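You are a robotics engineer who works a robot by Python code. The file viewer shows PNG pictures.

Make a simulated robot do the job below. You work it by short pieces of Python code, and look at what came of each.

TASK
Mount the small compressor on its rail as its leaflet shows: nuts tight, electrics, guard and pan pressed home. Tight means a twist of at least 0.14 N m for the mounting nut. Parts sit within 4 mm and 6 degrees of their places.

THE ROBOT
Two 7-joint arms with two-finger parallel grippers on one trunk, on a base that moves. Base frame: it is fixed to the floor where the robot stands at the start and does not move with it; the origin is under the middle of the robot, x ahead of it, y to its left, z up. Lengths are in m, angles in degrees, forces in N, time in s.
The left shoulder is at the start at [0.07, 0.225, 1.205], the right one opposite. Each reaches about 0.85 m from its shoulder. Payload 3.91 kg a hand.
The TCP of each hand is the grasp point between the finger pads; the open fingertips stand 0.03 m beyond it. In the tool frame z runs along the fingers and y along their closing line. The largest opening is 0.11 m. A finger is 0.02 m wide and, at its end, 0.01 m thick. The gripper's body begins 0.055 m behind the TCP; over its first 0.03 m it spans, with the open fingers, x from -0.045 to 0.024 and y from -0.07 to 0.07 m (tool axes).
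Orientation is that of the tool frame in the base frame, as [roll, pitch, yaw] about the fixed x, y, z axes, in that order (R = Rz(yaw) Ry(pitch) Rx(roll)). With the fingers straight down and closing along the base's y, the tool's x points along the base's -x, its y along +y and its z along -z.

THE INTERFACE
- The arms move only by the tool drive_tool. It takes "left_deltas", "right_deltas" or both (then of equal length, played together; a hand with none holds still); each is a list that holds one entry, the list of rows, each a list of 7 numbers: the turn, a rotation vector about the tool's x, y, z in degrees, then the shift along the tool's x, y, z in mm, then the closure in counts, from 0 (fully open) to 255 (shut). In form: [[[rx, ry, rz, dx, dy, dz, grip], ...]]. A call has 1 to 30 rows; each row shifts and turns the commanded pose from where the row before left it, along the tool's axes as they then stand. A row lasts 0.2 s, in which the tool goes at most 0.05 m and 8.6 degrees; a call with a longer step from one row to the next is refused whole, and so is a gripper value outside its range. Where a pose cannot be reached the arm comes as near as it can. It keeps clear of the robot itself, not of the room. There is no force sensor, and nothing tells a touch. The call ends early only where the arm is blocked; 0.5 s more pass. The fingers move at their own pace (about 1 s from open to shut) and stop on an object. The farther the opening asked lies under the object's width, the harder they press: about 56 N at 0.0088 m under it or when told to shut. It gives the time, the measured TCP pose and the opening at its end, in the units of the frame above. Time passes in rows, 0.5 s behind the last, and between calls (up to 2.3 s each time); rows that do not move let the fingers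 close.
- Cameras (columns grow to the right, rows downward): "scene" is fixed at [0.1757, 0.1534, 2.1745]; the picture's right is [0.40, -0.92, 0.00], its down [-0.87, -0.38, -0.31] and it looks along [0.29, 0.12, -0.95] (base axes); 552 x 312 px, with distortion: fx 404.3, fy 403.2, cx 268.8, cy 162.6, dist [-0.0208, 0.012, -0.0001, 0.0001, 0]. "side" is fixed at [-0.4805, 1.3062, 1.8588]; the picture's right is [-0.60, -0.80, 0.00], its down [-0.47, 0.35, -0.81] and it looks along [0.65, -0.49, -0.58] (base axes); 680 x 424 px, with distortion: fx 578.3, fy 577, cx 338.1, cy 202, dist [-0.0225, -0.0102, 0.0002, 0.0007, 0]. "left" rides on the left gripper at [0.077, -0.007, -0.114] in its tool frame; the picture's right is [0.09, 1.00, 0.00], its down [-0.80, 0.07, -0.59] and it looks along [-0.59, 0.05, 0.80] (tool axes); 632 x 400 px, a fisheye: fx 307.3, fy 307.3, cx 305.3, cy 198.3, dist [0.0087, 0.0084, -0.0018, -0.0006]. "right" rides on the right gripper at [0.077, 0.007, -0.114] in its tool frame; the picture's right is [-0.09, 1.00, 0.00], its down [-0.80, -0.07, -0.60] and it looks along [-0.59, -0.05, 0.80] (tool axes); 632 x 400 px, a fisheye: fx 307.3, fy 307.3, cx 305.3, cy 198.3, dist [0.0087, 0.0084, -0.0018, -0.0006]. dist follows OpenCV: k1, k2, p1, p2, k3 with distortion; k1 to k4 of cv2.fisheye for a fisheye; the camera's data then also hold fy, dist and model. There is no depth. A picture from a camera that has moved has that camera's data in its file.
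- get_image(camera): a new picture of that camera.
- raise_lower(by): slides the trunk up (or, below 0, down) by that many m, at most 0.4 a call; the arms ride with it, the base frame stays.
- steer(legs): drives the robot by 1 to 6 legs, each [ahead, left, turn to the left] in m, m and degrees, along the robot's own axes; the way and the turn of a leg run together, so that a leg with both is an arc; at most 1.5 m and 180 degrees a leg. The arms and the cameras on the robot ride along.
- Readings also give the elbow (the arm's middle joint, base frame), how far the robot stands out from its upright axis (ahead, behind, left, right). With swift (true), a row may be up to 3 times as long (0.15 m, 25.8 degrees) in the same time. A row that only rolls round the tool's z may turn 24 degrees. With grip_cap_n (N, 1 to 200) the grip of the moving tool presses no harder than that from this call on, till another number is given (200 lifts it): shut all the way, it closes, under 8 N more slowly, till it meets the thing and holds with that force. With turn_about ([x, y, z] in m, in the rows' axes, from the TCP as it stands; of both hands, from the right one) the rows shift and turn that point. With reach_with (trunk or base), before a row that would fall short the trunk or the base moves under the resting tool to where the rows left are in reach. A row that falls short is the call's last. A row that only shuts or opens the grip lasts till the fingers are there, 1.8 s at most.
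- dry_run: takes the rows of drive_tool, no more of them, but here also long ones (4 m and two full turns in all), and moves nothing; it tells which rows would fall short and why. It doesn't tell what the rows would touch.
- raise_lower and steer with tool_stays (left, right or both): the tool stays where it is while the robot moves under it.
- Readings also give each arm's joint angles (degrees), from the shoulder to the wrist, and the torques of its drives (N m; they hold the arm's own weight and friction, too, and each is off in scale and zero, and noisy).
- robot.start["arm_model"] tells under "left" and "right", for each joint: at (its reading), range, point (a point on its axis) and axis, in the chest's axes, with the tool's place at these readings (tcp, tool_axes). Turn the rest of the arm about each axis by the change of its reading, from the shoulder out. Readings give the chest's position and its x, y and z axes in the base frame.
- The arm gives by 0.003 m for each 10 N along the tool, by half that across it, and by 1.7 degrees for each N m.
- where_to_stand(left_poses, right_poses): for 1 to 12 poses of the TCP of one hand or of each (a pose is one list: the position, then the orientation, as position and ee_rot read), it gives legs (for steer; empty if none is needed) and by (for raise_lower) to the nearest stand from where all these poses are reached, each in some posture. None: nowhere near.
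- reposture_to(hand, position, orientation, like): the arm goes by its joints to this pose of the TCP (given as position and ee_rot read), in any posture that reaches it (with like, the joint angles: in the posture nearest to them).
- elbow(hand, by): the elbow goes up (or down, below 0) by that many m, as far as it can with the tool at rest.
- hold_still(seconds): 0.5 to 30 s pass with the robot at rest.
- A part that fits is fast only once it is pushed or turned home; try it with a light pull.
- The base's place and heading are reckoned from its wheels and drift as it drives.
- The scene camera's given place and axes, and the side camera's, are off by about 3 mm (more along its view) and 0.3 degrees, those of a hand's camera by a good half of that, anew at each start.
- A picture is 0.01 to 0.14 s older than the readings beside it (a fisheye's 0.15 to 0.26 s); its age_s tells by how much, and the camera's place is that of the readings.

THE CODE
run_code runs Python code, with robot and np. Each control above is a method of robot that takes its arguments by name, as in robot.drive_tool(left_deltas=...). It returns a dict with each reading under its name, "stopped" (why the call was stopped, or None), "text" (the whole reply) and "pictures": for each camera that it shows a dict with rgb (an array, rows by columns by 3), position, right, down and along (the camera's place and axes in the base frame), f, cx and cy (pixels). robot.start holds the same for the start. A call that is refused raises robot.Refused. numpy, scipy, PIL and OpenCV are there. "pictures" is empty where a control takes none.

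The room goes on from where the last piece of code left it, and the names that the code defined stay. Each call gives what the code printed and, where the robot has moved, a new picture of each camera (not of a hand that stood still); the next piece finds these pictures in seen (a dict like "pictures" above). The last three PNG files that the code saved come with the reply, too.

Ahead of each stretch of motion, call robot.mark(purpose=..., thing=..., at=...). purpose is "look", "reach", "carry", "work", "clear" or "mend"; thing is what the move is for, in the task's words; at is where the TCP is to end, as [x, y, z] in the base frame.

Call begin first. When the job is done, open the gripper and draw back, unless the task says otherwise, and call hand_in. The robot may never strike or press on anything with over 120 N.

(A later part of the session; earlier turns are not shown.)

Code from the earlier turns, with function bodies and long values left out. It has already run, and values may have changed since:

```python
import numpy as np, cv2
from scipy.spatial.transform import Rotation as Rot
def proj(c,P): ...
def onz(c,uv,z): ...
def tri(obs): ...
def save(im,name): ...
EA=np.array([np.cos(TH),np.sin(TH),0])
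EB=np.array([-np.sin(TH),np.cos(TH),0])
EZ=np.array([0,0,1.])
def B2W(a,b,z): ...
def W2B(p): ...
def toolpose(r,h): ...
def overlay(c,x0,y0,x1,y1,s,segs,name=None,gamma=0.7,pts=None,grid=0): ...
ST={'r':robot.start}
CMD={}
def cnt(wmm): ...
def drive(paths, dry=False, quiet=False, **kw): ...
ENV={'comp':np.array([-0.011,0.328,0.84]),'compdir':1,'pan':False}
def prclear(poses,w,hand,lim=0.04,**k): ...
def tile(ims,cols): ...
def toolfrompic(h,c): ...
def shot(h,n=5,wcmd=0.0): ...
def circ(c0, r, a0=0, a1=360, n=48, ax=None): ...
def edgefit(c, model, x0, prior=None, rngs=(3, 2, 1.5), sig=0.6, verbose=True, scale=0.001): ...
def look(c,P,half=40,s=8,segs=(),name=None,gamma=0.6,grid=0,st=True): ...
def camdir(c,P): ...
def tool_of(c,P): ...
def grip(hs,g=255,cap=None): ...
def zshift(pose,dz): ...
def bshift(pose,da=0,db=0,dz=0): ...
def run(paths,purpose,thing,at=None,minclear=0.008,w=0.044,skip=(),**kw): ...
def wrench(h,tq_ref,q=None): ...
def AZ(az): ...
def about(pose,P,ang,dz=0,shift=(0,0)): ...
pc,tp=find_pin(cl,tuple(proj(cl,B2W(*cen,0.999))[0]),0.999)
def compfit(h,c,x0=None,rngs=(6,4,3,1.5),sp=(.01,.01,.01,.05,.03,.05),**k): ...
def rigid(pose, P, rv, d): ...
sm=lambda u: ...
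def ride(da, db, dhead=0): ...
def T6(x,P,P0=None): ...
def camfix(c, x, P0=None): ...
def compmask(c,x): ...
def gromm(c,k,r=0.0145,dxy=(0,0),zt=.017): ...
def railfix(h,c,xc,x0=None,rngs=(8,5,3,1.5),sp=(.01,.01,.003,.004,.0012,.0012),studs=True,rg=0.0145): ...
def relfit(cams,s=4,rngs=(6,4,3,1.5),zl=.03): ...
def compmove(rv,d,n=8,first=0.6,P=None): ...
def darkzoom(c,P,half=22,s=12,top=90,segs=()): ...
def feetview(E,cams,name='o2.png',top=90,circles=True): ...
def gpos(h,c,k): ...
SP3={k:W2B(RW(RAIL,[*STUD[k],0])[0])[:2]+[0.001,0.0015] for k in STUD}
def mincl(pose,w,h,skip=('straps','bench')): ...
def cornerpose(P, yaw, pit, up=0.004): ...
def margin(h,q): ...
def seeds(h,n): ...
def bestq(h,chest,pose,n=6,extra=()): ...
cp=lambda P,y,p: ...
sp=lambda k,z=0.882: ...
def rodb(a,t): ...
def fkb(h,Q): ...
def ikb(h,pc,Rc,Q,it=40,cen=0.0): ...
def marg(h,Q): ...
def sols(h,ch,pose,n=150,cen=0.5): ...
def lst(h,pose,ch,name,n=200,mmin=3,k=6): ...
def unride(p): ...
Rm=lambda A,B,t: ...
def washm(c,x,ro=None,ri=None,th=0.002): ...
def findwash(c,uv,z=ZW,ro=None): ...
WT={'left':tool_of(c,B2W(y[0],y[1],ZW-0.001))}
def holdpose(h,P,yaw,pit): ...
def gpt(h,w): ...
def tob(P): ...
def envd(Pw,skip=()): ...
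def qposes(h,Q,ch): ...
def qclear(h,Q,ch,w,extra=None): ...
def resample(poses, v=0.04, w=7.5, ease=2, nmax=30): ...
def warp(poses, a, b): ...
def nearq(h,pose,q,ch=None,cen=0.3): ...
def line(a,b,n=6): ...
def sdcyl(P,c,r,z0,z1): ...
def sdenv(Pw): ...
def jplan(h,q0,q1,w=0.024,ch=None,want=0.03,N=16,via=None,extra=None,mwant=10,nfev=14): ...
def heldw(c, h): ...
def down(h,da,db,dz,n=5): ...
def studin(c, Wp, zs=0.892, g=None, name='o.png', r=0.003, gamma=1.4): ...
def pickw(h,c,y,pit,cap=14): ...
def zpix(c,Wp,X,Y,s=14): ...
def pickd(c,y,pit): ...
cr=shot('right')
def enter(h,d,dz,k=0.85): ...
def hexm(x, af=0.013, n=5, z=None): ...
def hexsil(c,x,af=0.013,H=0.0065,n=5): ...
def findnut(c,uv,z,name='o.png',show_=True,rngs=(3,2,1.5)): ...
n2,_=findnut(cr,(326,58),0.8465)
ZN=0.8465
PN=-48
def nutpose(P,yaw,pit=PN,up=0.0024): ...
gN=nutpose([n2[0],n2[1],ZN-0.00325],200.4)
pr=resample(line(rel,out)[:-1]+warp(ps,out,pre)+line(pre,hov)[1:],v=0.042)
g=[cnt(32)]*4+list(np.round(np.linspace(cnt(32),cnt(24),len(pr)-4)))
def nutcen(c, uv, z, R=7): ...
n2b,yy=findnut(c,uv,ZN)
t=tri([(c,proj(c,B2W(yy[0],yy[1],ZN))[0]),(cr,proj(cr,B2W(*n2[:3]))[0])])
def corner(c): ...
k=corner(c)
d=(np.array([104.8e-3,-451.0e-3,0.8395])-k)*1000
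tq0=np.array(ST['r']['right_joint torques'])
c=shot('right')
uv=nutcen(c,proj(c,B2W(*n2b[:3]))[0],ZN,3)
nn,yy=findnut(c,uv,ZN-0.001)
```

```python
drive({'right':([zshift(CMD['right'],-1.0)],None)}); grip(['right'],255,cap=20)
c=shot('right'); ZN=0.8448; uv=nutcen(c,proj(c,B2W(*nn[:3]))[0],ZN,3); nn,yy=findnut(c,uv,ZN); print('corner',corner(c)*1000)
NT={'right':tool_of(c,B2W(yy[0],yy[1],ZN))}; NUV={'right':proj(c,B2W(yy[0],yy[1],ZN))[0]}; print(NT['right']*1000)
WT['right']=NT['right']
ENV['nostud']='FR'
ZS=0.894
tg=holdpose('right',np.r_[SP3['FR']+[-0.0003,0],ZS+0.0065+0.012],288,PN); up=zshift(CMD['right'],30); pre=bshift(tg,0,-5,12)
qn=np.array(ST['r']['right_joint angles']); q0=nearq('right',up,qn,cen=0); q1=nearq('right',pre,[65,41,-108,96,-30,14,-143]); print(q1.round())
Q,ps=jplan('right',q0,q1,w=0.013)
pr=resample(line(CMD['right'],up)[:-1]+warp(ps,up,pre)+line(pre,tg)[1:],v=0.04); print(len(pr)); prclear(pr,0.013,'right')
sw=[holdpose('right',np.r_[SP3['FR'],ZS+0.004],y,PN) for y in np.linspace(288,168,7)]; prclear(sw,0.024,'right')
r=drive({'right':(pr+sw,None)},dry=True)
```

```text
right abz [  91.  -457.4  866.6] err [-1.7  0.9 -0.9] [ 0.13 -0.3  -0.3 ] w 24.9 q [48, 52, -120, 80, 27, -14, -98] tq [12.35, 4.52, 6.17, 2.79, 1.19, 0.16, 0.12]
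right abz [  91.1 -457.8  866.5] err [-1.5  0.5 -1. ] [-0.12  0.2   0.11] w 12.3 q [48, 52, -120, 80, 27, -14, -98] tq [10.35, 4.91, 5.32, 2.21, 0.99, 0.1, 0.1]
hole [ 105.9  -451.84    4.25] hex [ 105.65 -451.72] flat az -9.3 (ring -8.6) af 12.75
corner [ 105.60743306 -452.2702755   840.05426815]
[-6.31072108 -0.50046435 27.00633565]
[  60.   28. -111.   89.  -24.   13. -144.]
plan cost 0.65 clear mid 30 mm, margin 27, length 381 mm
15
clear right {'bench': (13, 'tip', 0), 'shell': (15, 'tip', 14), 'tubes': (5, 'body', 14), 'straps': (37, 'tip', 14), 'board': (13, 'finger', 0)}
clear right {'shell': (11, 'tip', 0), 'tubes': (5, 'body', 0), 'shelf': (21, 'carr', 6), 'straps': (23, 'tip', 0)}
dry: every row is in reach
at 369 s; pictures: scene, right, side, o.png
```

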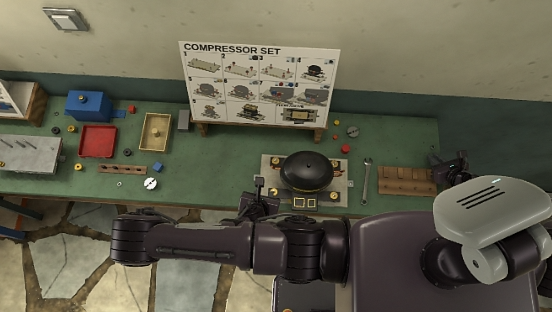

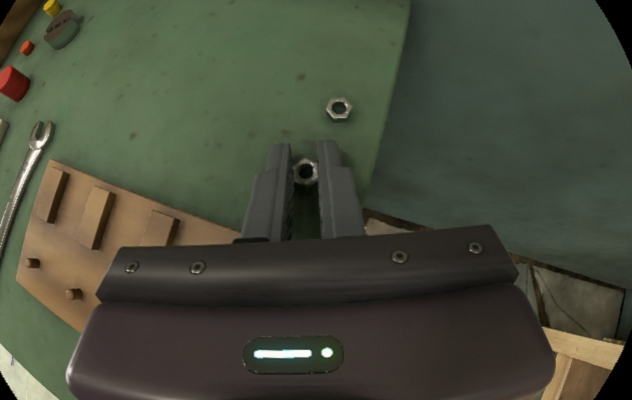

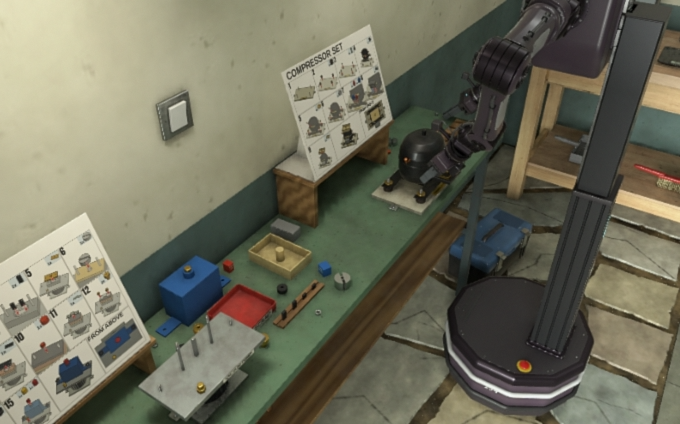

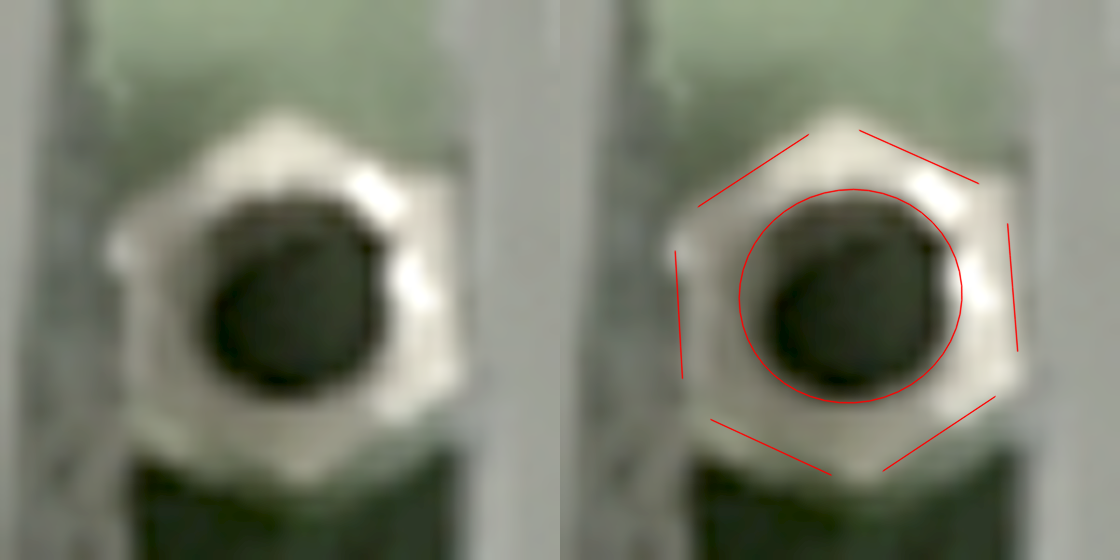

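```python
NT['right']=tool_of(c,B2W(0.1058,-0.4518,ZN)); WT['right']=NT['right']
tg=holdpose('right',np.r_[SP3['FR']+[-0.0003,0],ZS+0.0065+0.011],283,PN); pre=bshift(tg,-2,-12,12)
pr=resample(line(CMD['right'],up)[:-1]+warp(ps,up,pre)+line(pre,tg)[1:],v=0.04)
run({'right':(pr,None)},'carry','nut',at=holdpose('right',np.r_[SP3['FR'],ZS+0.005],283,PN)[0],w=0.013,minclear=0.006)
def nutview(c,h,zs=None,S=None,s=16,half=20,gamma=0.9):
    p,R=c['tool']; P=p+R@NT[h]; u,v=proj(c,P)[0]; bx=(int(u)-half,int(v)-half+4,int(u)+half,int(v)+half+4)
    sg=[(circ(P,0.0042),(255,0,0)),(circ(P-EZ*0.0065,0.0040),(255,128,0))]
    if S is not None: sg+=[(circ(B2W(*S),0.003),(0,255,255)),(circ(B2W(*S)-EZ*0.0145,0.012),(0,255,0))]
    print('nut top',(W2B(P)*1000).round(2)); return np.hstack([overlay(c,*bx,s,[],gamma=gamma),overlay(c,*bx,s,sg,gamma=gamma)])
c=shot('right',n=8); save(nutview(c,'right',S=np.r_[SP3['FR'],ZS],half=30,s=12),'o.png')
```

```text
clear right {'bench': (13, 'tip', 0), 'shell': (15, 'tip', 14), 'tubes': (9, 'body', 14), 'board': (13, 'finger', 0)}
dry: every row is in reach
right abz [ -53.  -121.2  932.5] err [-0.8 -0.2 -1.8] [0.11 0.   0.17] w 12.2 q [64, 25, -123, 90, -10, 10, -134] tq [15.17, -0.15, 8.9, 4.68, 0.94, 0.62, 0.05]
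nut top [ -57.2  -105.7   909.34]
at 373 s; pictures: scene, right, side, o.png
```

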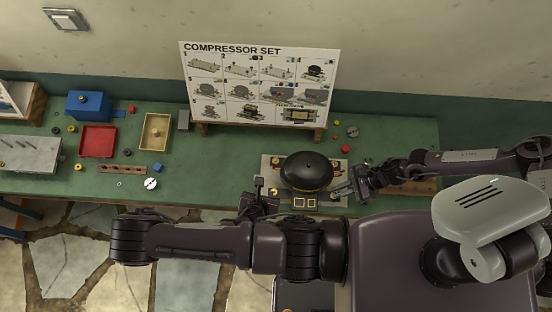

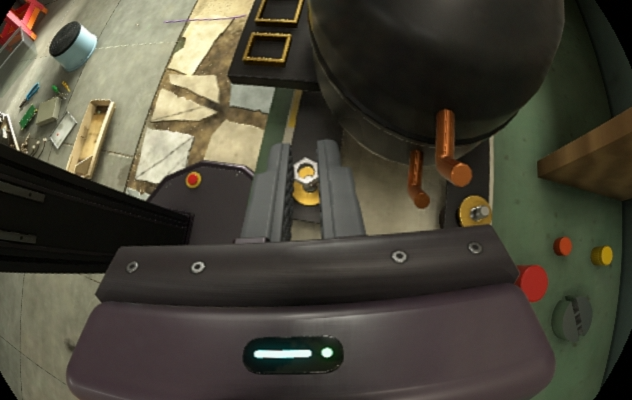

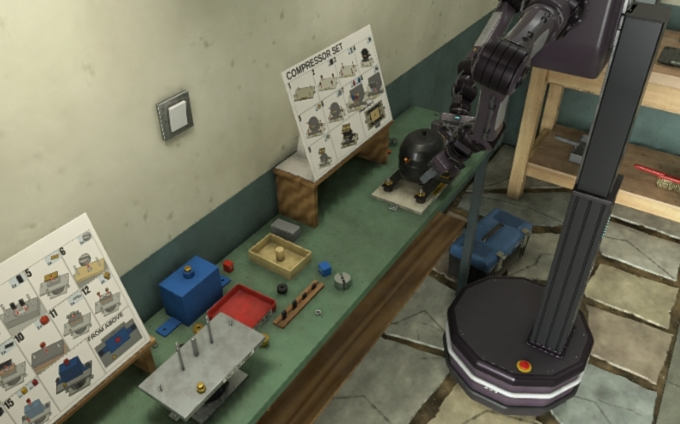

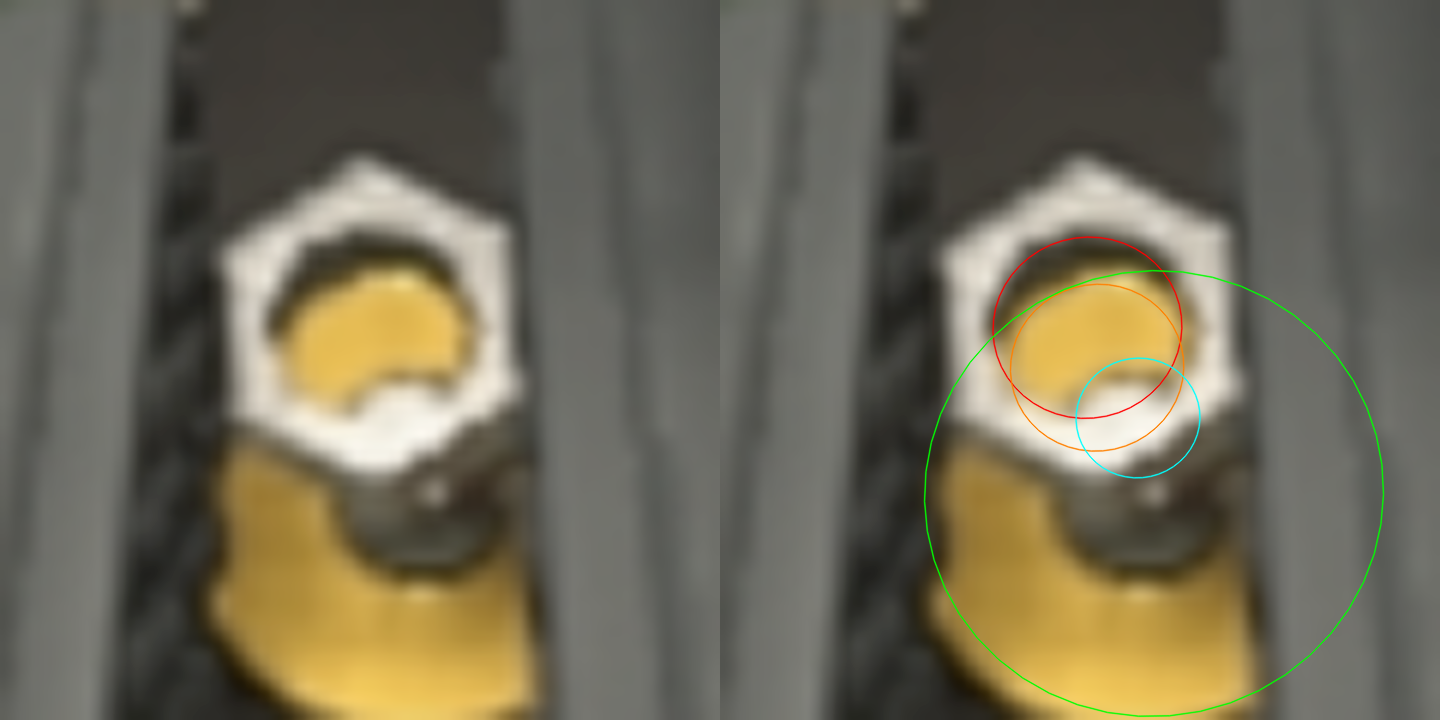

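```python
def zp(c,h,X,Y,s=12,half=30):
    p,R=c['tool']; u,v=proj(c,p+R@NT[h])[0]; return (int(u)-half+(X+.5)/s-.5,int(v)-half+4+(Y+.5)/s-.5)
p,R=c['tool']; Pn=W2B(onz(c,zp(c,'right',371,324),W2B(p+R@NT['right'])[2])); print('nut',Pn*1000)
for nm,X,Y,z in[('top',405,441,ZS),('top',405,441,ZS-0.002),('base',421,498,0.8795),('base',421,498,0.8775)]:
    s=W2B(onz(c,zp(c,'right',X,Y),z)); print(nm,(s*1000).round(2),((s-Pn)*1000).round(2))
y=edgefit(c,lambda y:[circ(B2W(y[0],y[1],y[2]),0.0122,camdir(c,B2W(*y))-50,camdir(c,B2W(*y))+25,14),circ(B2W(y[0],y[1],y[2]),0.0045,camdir(c,B2W(*y))-80,camdir(c,B2W(*y))+60,12)],np.r_[W2B(onz(c,zp(c,'right',421,498),0.879))],prior=lambda y:np.array([(y[2]-0.879)/0.0005]),rngs=(2,1.5)); print(y*1000)
```

```text
nut [ -57.03416882 -105.55692826  909.33671836]
top [ -56.21 -106.78  894.  ] [  0.82  -1.22 -15.34]
top [ -56.41 -106.28  892.  ] [  0.62  -0.72 -17.34]
base [ -56.35 -106.05  879.5 ] [  0.69  -0.49 -29.84]
base [ -56.53 -105.58  877.5 ] [  0.5   -0.02 -31.84]
  fit rms px 0.21 used [13, 12]
[ -56.27349302 -106.26951511  878.98357408]
at 373 s; pictures: none, as the robot has not moved
```

```python
NT['right']=tool_of(c,B2W(*Pn)); WT['right']=NT['right']
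drive({'right':(down('right',0.7,-0.7,-6.3,n=3),None)})
c=shot('right',n=8); p,R=c['tool']; Pn=W2B(p+R@NT['right']); save(nutview(c,'right',S=np.r_[Pn[:2],ZS],half=24,s=15),'o.png')
def basefit(c,g,z=0.879):
    d=camdir(c,B2W(g[0],g[1],z)); y=edgefit(c,lambda y:[circ(B2W(y[0],y[1],z),0.0122,d-25,d+25,10),circ(B2W(y[0],y[1],z),0.0045,d-65,d+65,12)],g[:2],rngs=(2.5,1.5)); return y
y=basefit(c,Pn); print(y*1000,(y-Pn[:2])*1000)
```

```text
right abz [ -52.5 -122.3  927.9] err [-1.1 -0.6 -0.1] [0.11 0.   0.17] w 12.2 q [64, 24, -124, 89, -10, 11, -135] tq [14.72, -0.56, 9.24, 4.51, 1.04, 0.6, 0.14]
nut top [ -56.53 -106.38  904.81]
  fit rms px 0.26 used [10, 12]
[ -56.83729082 -105.54964564] [-0.30757252  0.83220871]
at 374 s; pictures: scene, right, side, o.png
```

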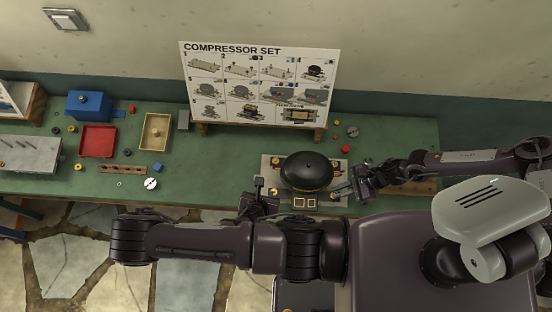

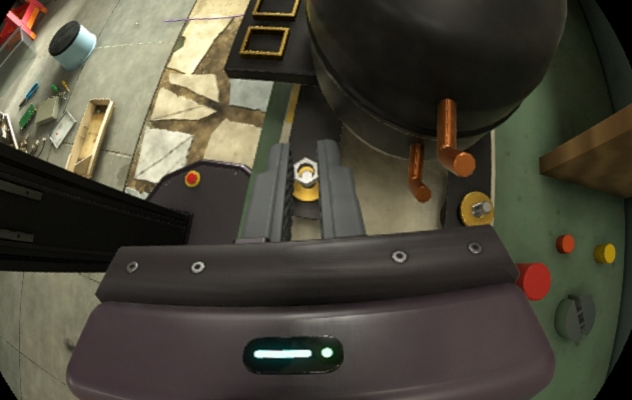

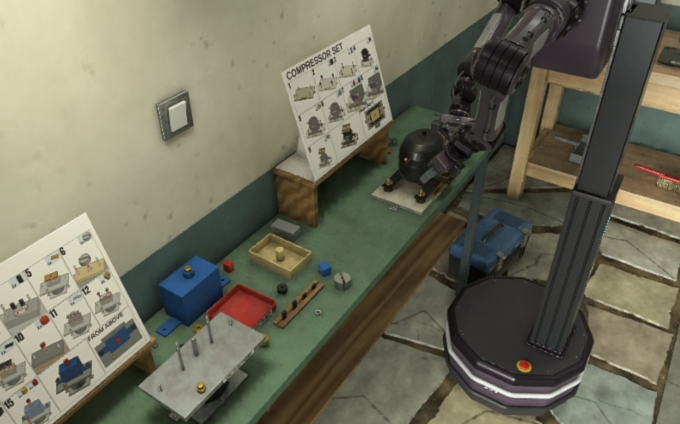

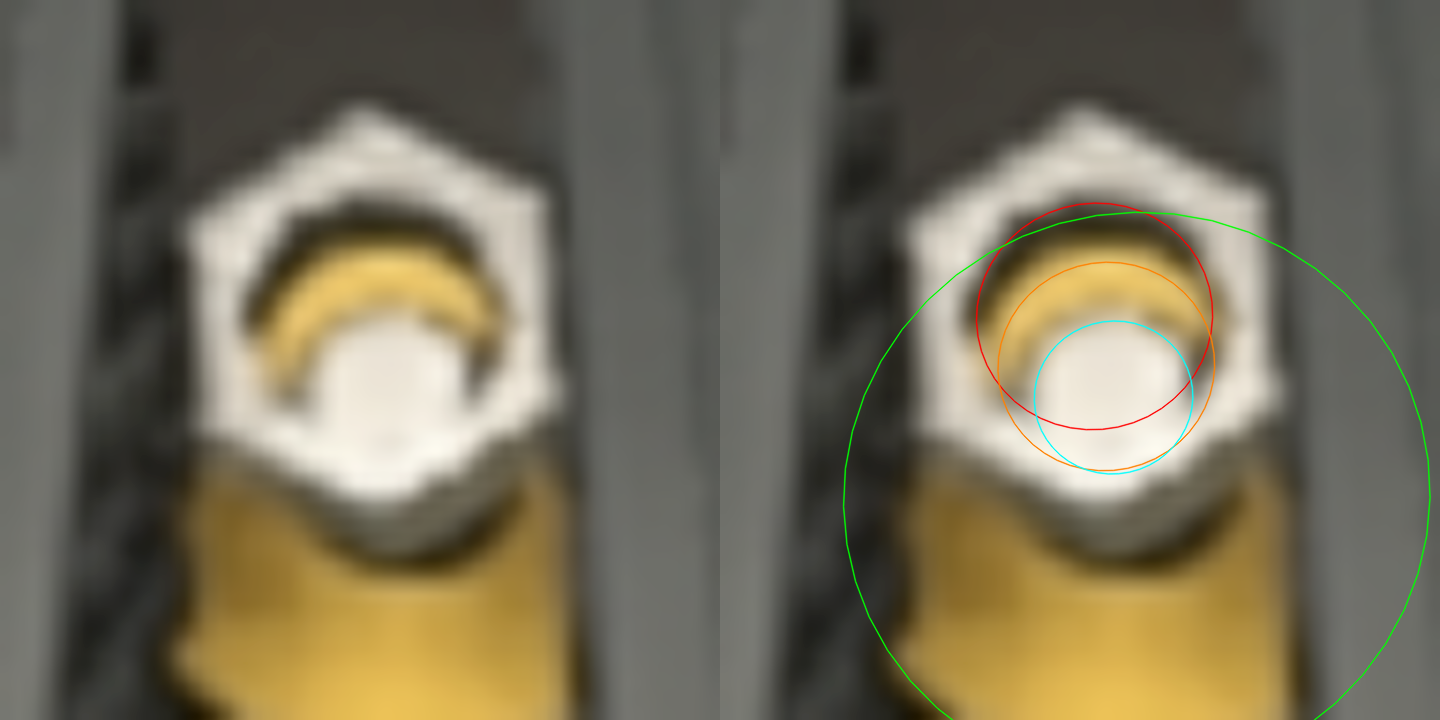

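```python
tq0=np.array(ST['r']['right_joint torques'])
drive({'right':([zshift(CMD['right'],-z) for z in(1.5,3,4.5,6,7.2,8)],None)})
c=shot('right',n=6); p,R=c['tool']; Pn=W2B(p+R@NT['right']); print(wrench('right',tq0).round(1)); save(nutview(c,'right',S=np.r_[Pn[:2],ZS],half=24,s=15),'o.png')
```

```text
right abz [ -52.2 -122.   918.3] err [-0.8 -0.3 -1.7] [0.11 0.   0.17] w 12.2 q [63, 24, -124, 87, -9, 11, -135] tq [14.71, -0.02, 8.83, 4.03, 0.88, 0.35, 0.06]
[ 0.4 -0.7 -0.8]
nut top [ -56.61 -106.1   895.61]
at 375 s; pictures: scene, right, side, o.png
```

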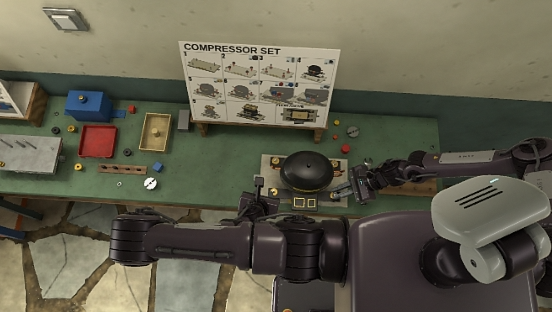

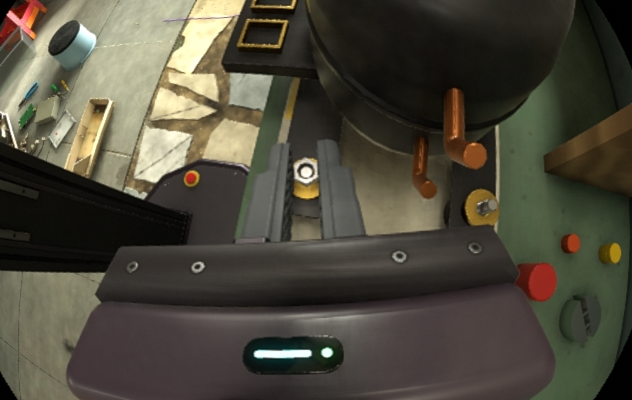

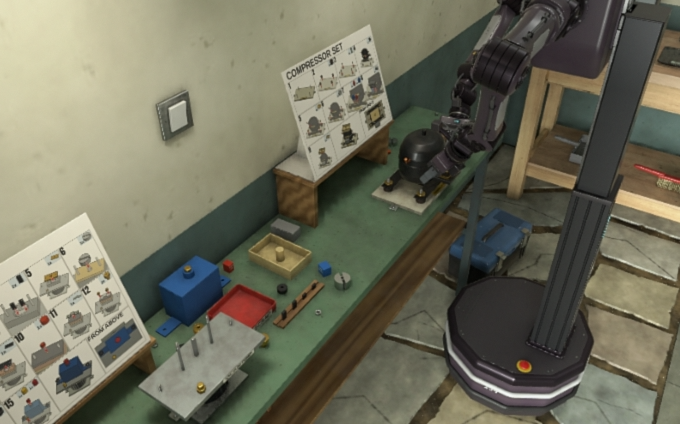

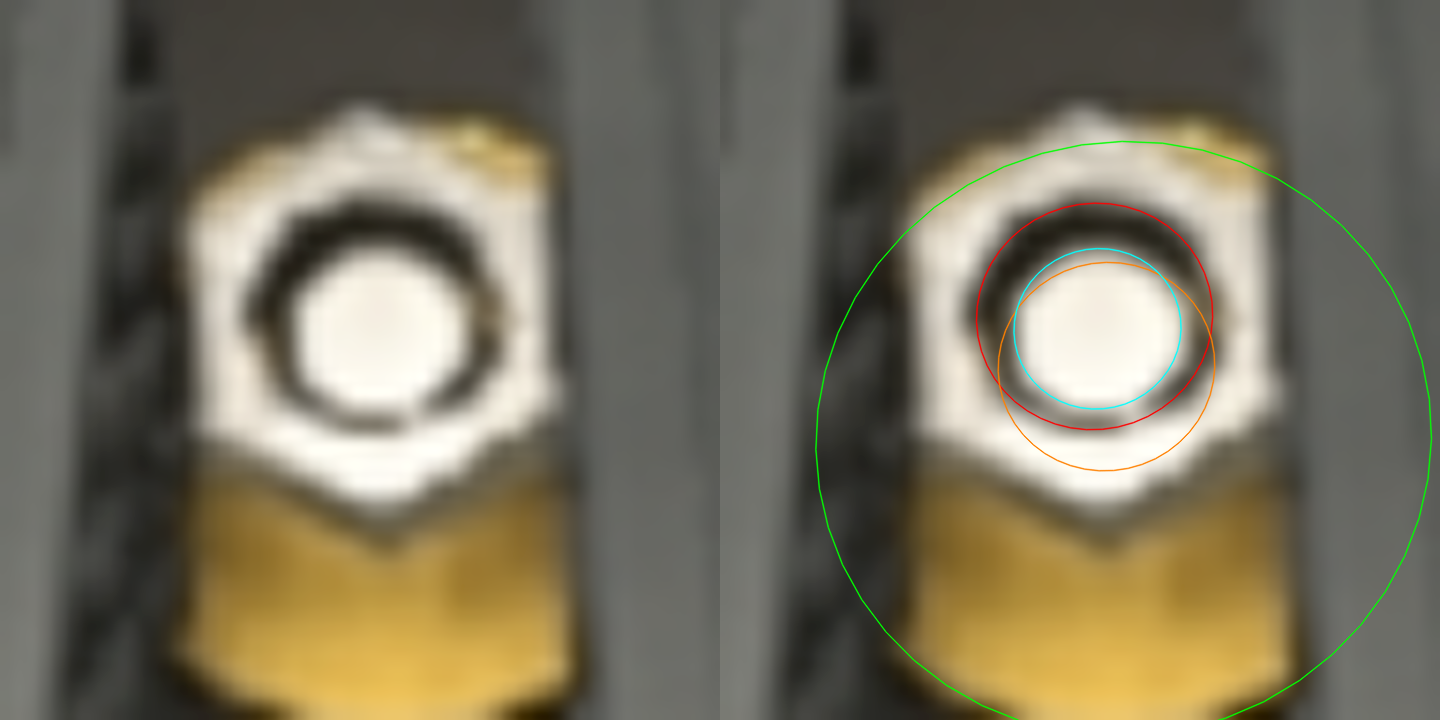

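```python
prclear([zshift(CMD['right'],-9)],0.024,'right')
drive({'right':([zshift(CMD['right'],-z) for z in(1.5,3,4.5,6,7)],None)})
c=shot('right',n=6); p,R=c['tool']; Pn=W2B(p+R@NT['right']); print(wrench('right',tq0).round(1)); save(nutview(c,'right',S=np.r_[Pn[:2],ZS],half=24,s=15),'o.png')
```

```text
clear right {'shell': (15, 'tip', 0), 'tubes': (10, 'body', 0), 'straps': (13, 'tip', 0), 'plate': (32, 'tip', 0)}
right abz [ -53.2 -120.8  912.7] err [-1.7  0.9 -0.3] [ 0.11 -0.1   0.17] w 12.3 q [62, 23, -124, 86, -9, 12, -136] tq [13.69, 0.17, 8.37, 4.01, 0.87, 0.37, 0.05]
[-0.3 -0.5 -2.4]
nut top [ -56.89 -105.21  889.83]
at 376 s; pictures: scene, right, side, o.png
```

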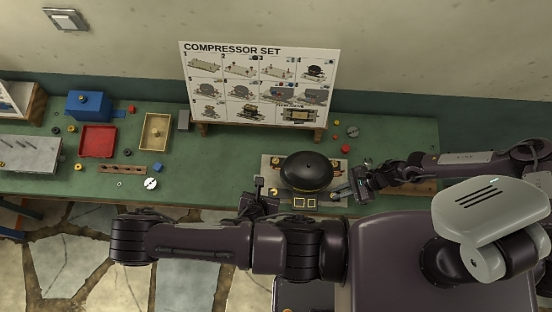

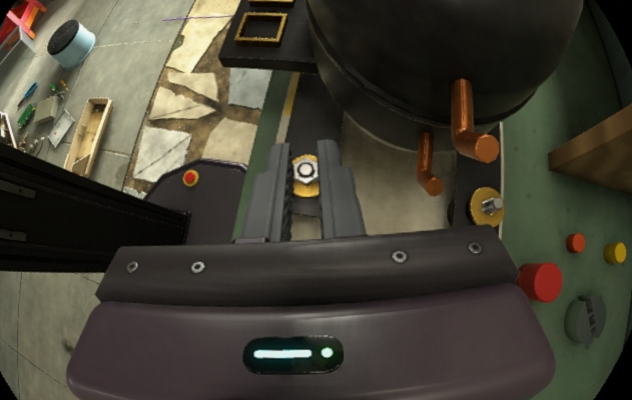

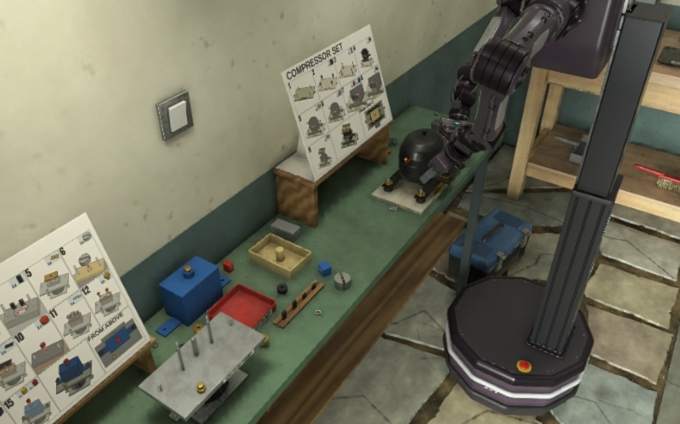

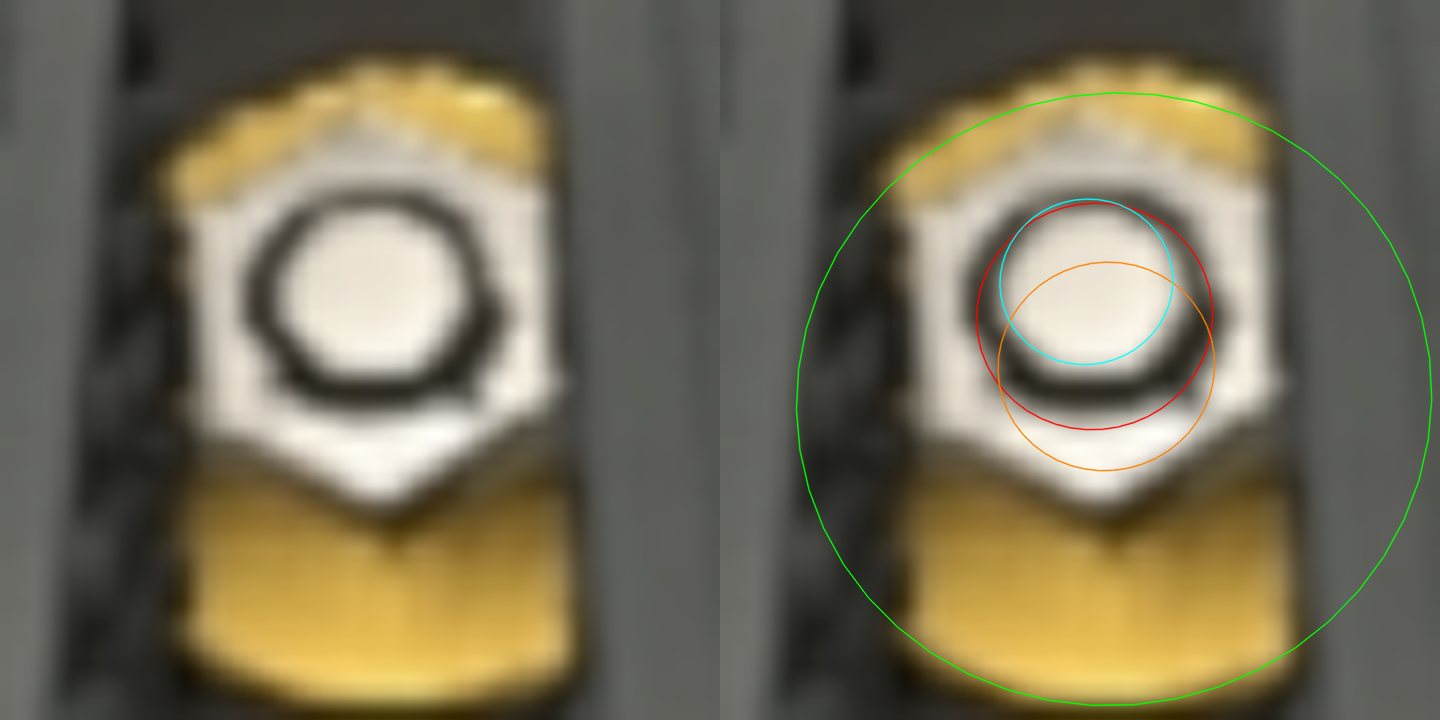

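```python
drive({'right':([zshift(CMD['right'],-z) for z in(1.3,2.5)],None)})
c=shot('right',n=6); p,R=c['tool']; Pn=W2B(p+R@NT['right']); print(wrench('right',tq0).round(1)); save(nutview(c,'right',S=np.r_[Pn[:2],ZS],half=28,s=12),'o.png')
cl=shot('left',n=6); print(proj(cl,B2W(*Pn))); save(look(cl,B2W(*Pn),22,14,[]),'o2.png')
```

```text
right abz [ -53.1 -120.8  912.5] err [-1.6  0.9  2. ] [0.18 0.2  0.11] w 12.2 q [62, 23, -124, 85, -9, 12, -136] tq [13.02, 0.19, 6.29, 0.84, 0.37, -0.62, 0.07]
[  2.8   3.3 -13.7]
nut top [ -57.43 -106.05  889.42]
[[531.52754651 122.52498077]]
at 377 s; pictures: scene, side, o.png, o2.png
```

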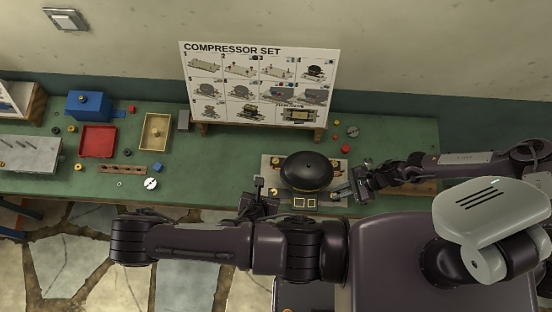

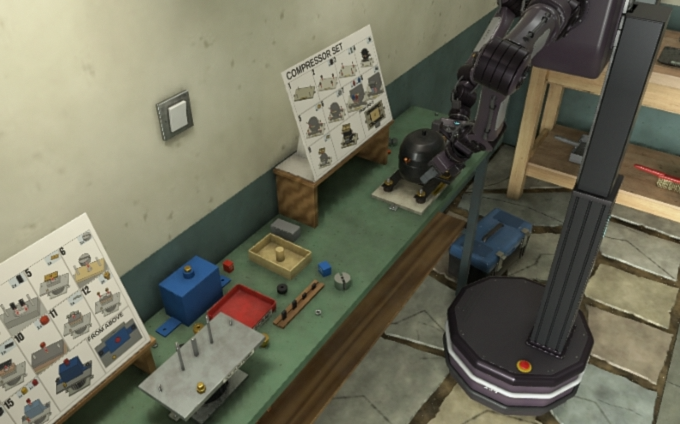

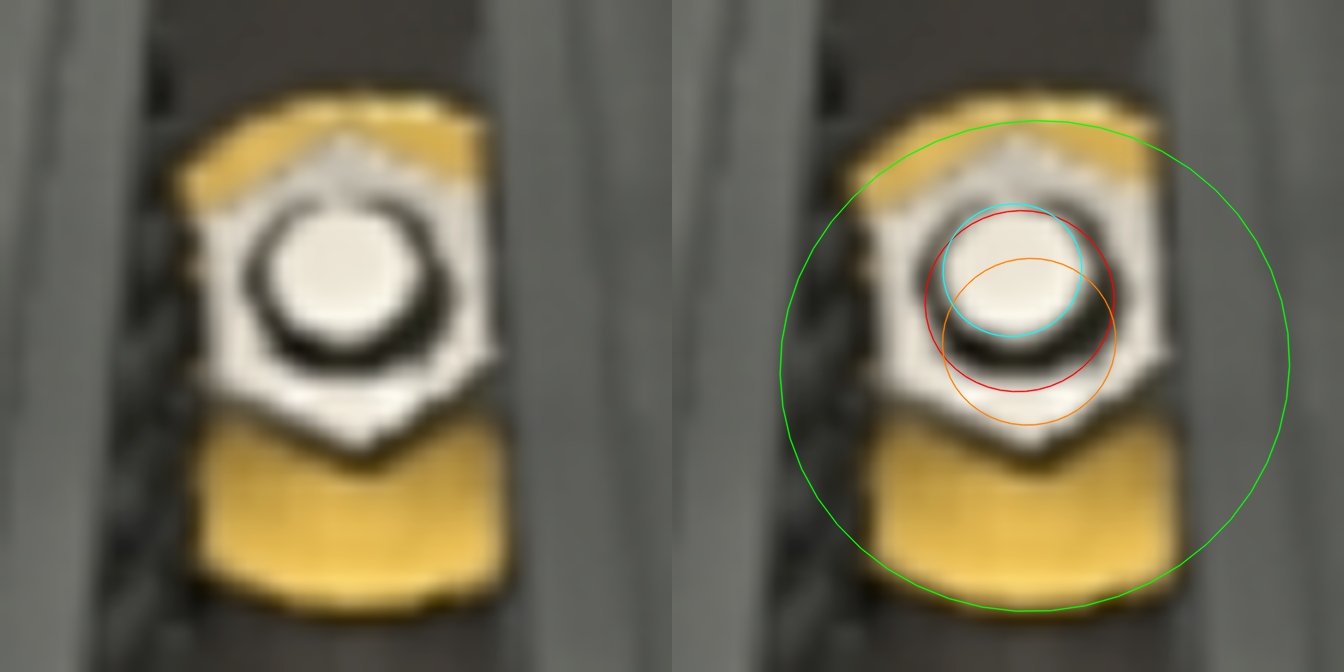

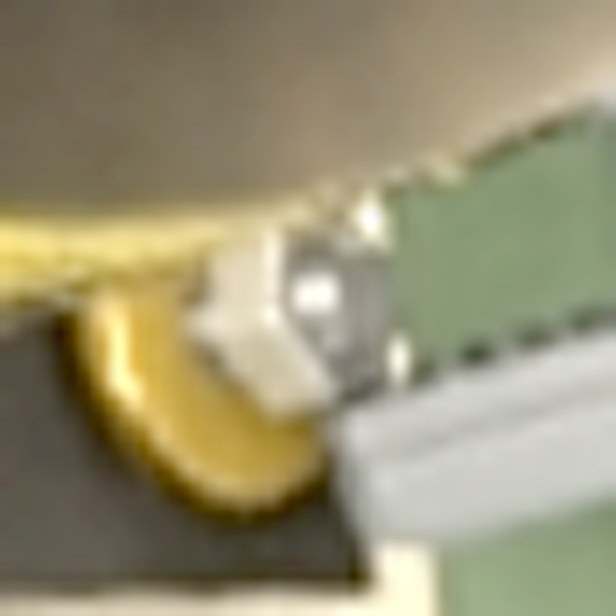

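```python
def axisof(h): return CMD[h][0]+CMD[h][1]@NT[h]
def sweep(h,P,ang,dz=0,step=8.4,base=None,dz0=0):
    base=CMD[h] if base is None else base
    n=int(np.ceil(abs(ang)/step+0.7)); sp=np.ones(n); sp[0]=0.65; sp[-1]=0.65; u=np.cumsum(sp)/sp.sum()
    return [about(base,P,ang*x,dz*x+dz0*min(1,(i+1)/2)) for i,x in enumerate(u)]
AX=axisof('right'); print(W2B(AX)*1000)
ps=sweep('right',AX,-120,dz=-0.4,dz0=1.0); print(len(ps))
prclear([zshift(p,-3) for p in ps],0.022,'right')
r=drive({'right':(ps,None)},dry=True)
robot.mark(purpose='work',thing='nut (front right): turn it tight',at=ps[-1][0].round(4).tolist())
if 'every row' in r['text']:
    drive({'right':(ps,None)})
    c=shot('right',n=6); p,R=c['tool']; Pn=W2B(p+R@NT['right']); save(nutview(c,'right',S=np.r_[Pn[:2],ZS],half=28,s=12),'o.png')
```

```text
[ -55.24380699 -106.07356653  887.70080479]
15
clear right {'shell': (15, 'finger', 14), 'tubes': (16, 'body', 0), 'shelf': (8, 'body', 14), 'straps': (10, 'tip', 0), 'plate': (29, 'tip', 0)}
dry: every row is in reach
right abz [ -71.5 -101.7  910.5] err [-0.8 -0.2 -0.6] [ 1.77  0.41 -2.02] w 12.2 q [40, -3, -123, 79, 16, -95, -63] tq [7.18, -4.71, 6.22, 5.1, 0.49, 0.0, 0.13]
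nut top [ -56.17 -105.44  888.53]
at 382 s; pictures: scene, right, side, o.png
```

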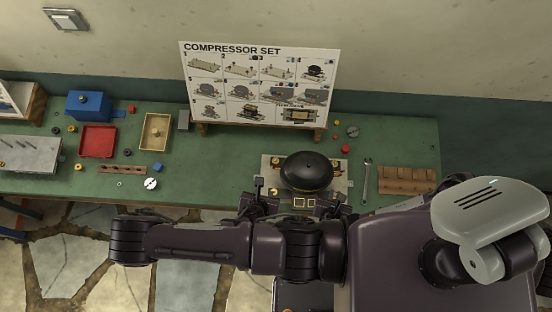

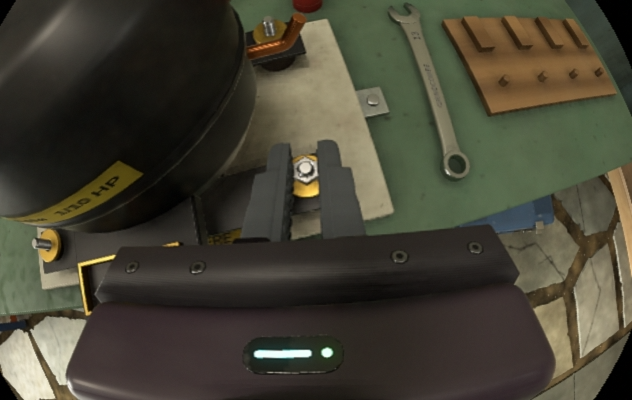

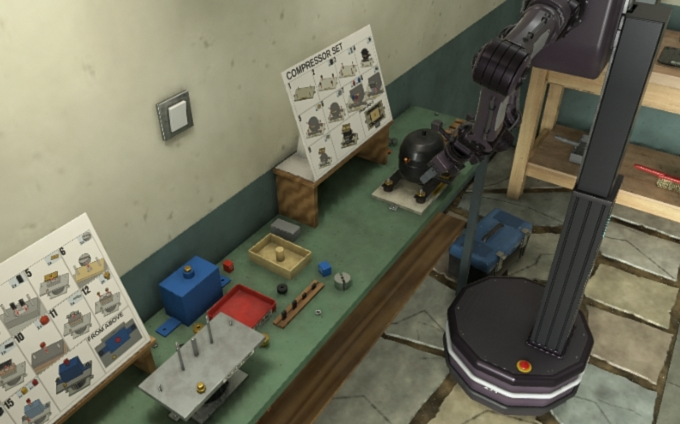

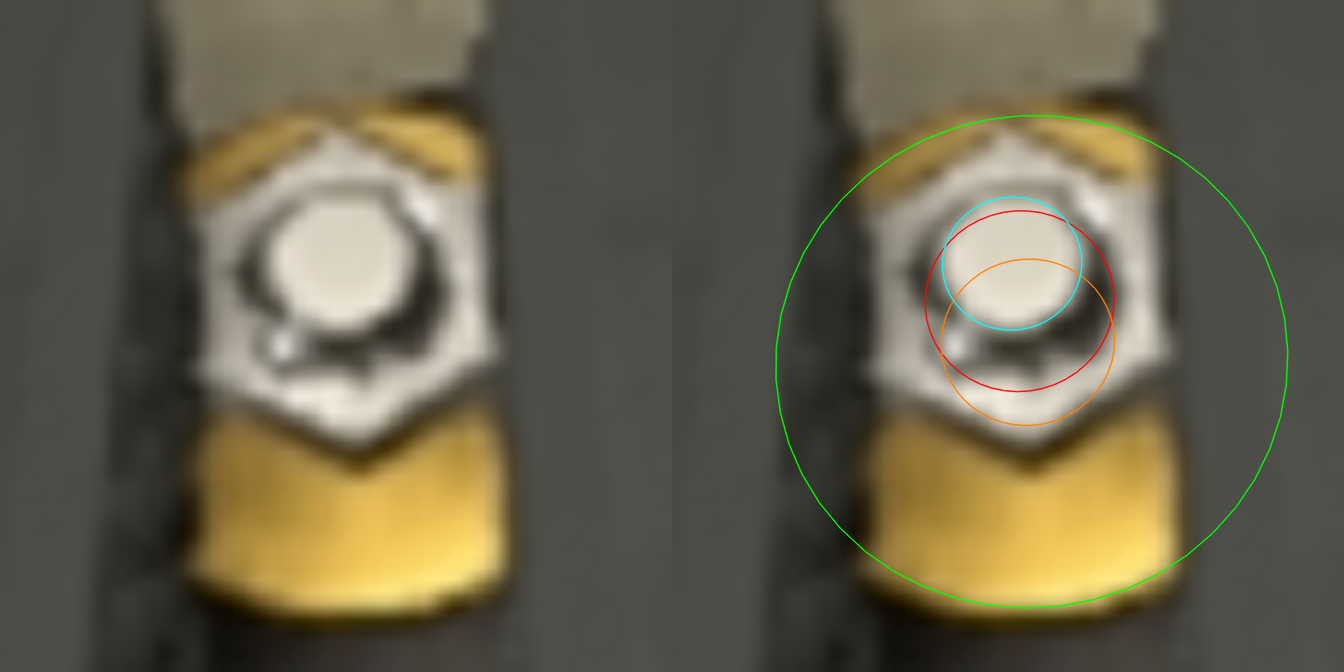

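```python
print(ST['r']['text'][:1500])
p,R=c['tool']; print(np.degrees(Rot.from_matrix(CMD['right'][1].T@R).as_rotvec()).round(2),c['p1'],c['p2'])
r=robot.get_image(camera='right'); pc=r['pictures']['right']; tp=toolfrompic(pc,'right') if toolfrompic.__code__.co_argcount==2 else toolfrompic(pc)
print(np.degrees(Rot.from_matrix(CMD['right'][1].T@tp[1]).as_rotvec()).round(2),(tp[0]-CMD['right'][0])*1000)
```

```text
clock: 381.6
left_position: [0.4393, 0.2837, 0.9838]
left_ee_rot: [179.6, -34.9, 10.0]
left_width: 0.032
left_joint angles: [21.2, 89.4, -98.0, 127.1, 24.4, -29.2, -112.8]
left_joint torques: [2.14, 9.06, 3.16, 5.04, 1.08, 0.01, -0.08]
left_elbow: [0.1747, 0.4174, 1.418]
right_position: [0.5415, 0.078, 0.9105]
right_ee_rot: [179.5, -48.4, 5.9]
right_width: 0.0122
right_joint angles: [39.9, -3.1, -123.2, 78.9, 16.1, -94.9, -63.1]
right_joint torques: [7.18, -4.71, 6.22, 5.1, 0.49, 0.0, 0.13]
right_elbow: [0.5828, -0.1957, 1.2039]
right joints allow a turn about the tool's z of: [50.0, -170.0]
trunk travel left (down, up): [-0.935, 0.005]
robot x, y, heading: [0.277, -0.1003, 19.7]
stands out: [0.338, 0.265, 0.596, 0.285]
chest position: [0.281, -0.0965, 1.4397]
chest axes: [[0.941, 0.3385, -0.0016], [-0.3385, 0.941, -0.0024], [0.0007, 0.0028, 1.0]]
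[ 1.74  0.32 -2.03] [0.54059633 0.07823963 0.91190448] [0.5415 0.078  0.9105]
Traceback (most recent call last):
  File "code182", line 3, in <module>
    r=robot.get_image(camera='right'); pc=r['pictures']['right']; tp=toolfrompic(pc,'right') if toolfrompic.__code__.co_argcount==2 else toolfrompic(pc)
                                                                     ~~~~~~~~~~~^^^^^^^^^^^^
TypeError: string indices must be integers, not 'str'
at 382 s; pictures: none, as the robot has not moved
```

```python
def nutangle(c,h,P=None):
    # how far the hexagon is turned from the pads (deg, ccw positive)
    p,R=c['tool']; P=p+R@NT[h] if P is None else P; z=W2B(P)[2]; uv=nutcen(c,proj(c,P)[0]+[0,-0.5],z,2) if False else proj(c,P)[0]
    t=np.arange(0,360,3.); g=c['rgb'].astype(np.float32); g=g[:,:,2]-0.5*g[:,:,0]
    uvr=proj(c,np.array([P+AZ(k)*0.0070 for k in t])).astype(np.float32); val=cv2.remap(g,uvr[:,:1],uvr[:,1:],cv2.INTER_CUBIC).ravel()
    ph=np.degrees(np.angle((val*np.exp(6j*np.radians(t))).sum()))/6+30; ya=np.degrees(np.arctan2(R[:,1]@EB,R[:,1]@EA))
    return (ph-ya+30)%60-30
def back(h,ang,opening=21,lift=1.0,dz=0):
    P=axisof(h); ps=sweep(h,P,ang,dz=dz-lift,dz0=lift); return drive({h:([CMD[h]]+ps,cnt(opening))})
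def turn(h,ang,dz=-0.4,cap=None):
    P=axisof(h); ps=sweep(h,P,-ang,dz=dz); kw={} if cap is None else dict(grip_cap_n=cap)
    return drive({h:([CMD[h]]+ps,255)},**kw)
def nutpic(h,name=None,n=3):
    c=shot(h,n=n); p,R=c['tool']; P=p+R@NT[h]; u,v=proj(c,P)[0]; im=overlay(c,int(u)-30,int(v)-26,int(u)+30,int(v)+34,6,[],gamma=0.9)
    print('   nut top',(W2B(P)*1000).round(1),'hex off %.0f'%nutangle(c,h)); return c,im
ims=[]
back('right',122,dz=0.5); c,im=nutpic('right'); ims.append(im)
turn('right',120); c,im=nutpic('right'); ims.append(im)
save(np.hstack(ims),'o.png')
```

```text
right abz [ -50.  -120.8  910.9] err [ 0.9  0.8 -0.7] [ 1.88 -0.2  -1.7 ] w 21.5 q [68, 17, -134, 83, -2, 16, -130] tq [15.87, -0.85, 8.27, 2.97, 0.96, 0.55, 0.15]
   nut top [ -55.3 -106.2  888. ] hex off -20
right abz [ -71.9 -102.8  909.1] err [-1.  -0.7 -2.1] [ 1.39 -0.2  -1.44] w 12.3 q [35, -8, -131, 69, 68, -92, -108] tq [10.53, -3.94, 6.6, 3.99, 0.93, -0.03, 0.1]
   nut top [ -56.4 -106.2  887.1] hex off 0
at 391 s; pictures: scene, side, o.png
```

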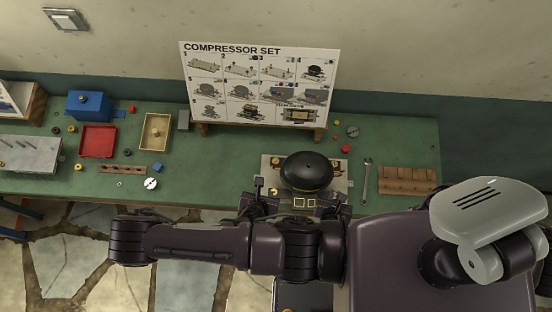

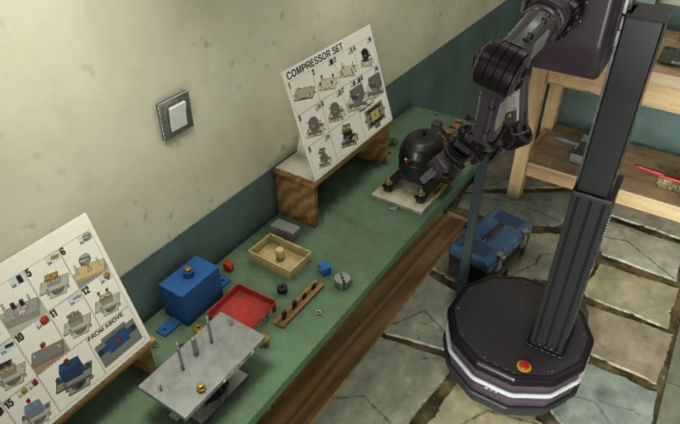

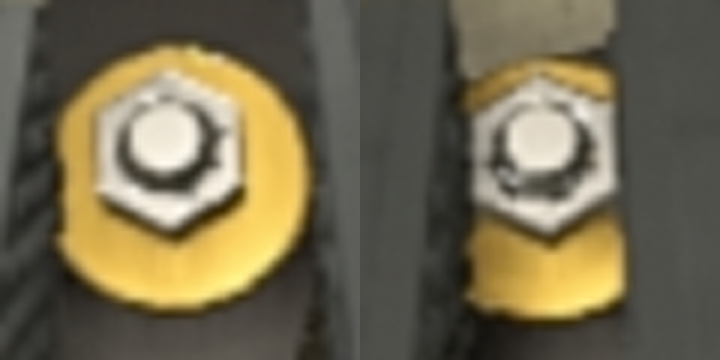

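```python
CMD['right']=(CMD['right'][0],toolpose(ST['r'],'right')[1])
def hyaw(h): R=CMD[h][1]; return (np.degrees(np.arctan2(R[:,1]@EB,R[:,1]@EA))-90)%360
def safe(paths,**kw):
    r=drive(paths,dry=True,quiet=True)
    if 'every row' not in r['text']: raise RuntimeError(r['text'])
    return drive(paths,**kw)
def back(h,ang,opening=21,lift=1.0,dz=0):
    P=axisof(h); ps=sweep(h,P,ang,dz=dz-lift,dz0=lift); return safe({h:([CMD[h]]+ps,cnt(opening))})
def turn(h,ang,dz=-0.4,cap=None):
    P=axisof(h); ps=sweep(h,P,-ang,dz=dz); kw={} if cap is None else dict(grip_cap_n=cap)
    return safe({h:([CMD[h]]+ps,255)},**kw)
def side(h,P,half=16,s=11):
    c=shot(h,n=4); return look(c,B2W(*P),half,s,[])
print(hyaw('right')); ims=[]; sv=[]
for i in range(2):
    back('right',120,dz=0.5); c,im=nutpic('right'); ims.append(im); sv.append(side('left',np.r_[SP3['FR'],0.886]))
    turn('right',120); c,im=nutpic('right'); ims.append(im)
    if ST['r']['right_width']>0.0130: break
save(tile(ims+sv,4),'o.png')
```

```text
166.99183880922078
dry: every row is in reach
right abz [ -49.5 -120.3  910.9] err [ 0.9  0.5 -0.8] [ 0.19  0.   -0.54] w 21.6 q [64, 20, -126, 83, -9, 16, -136] tq [15.57, -0.59, 8.61, 3.69, 0.92, 0.53, 0.07]
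   nut top [ -54.4 -105.7  888.4] hex off -3
dry: right hand would fall short: row 16 (row 16: the arm would meet the robot's body; short by 0.001 m and 4.0 degrees; another posture of the arm reaches the last pose; with reach_with the robot looks for a place from which the rows are in reach)
Traceback (most recent call last):
  File "code184", line 17, in <module>
    turn('right',120); c,im=nutpic('right'); ims.append(im)
    ~~~~^^^^^^^^^^^^^
  File "code184", line 11, in turn
    return safe({h:([CMD[h]]+ps,255)},**kw)
  File "code184", line 5, in safe
    if 'every row' not in r['text']: raise RuntimeError(r['text'])
                                     ^^^^^^^^^^^^^^^^^^^^^^^^^^^^^
RuntimeError: right hand would fall short: row 16 (row 16: the arm would meet the robot's body; short by 0.001 m and 4.0 degrees; another posture of the arm reaches the last pose; with reach_with the robot looks for a place from which the rows are in reach)
at 394 s; pictures: scene, right, side
```

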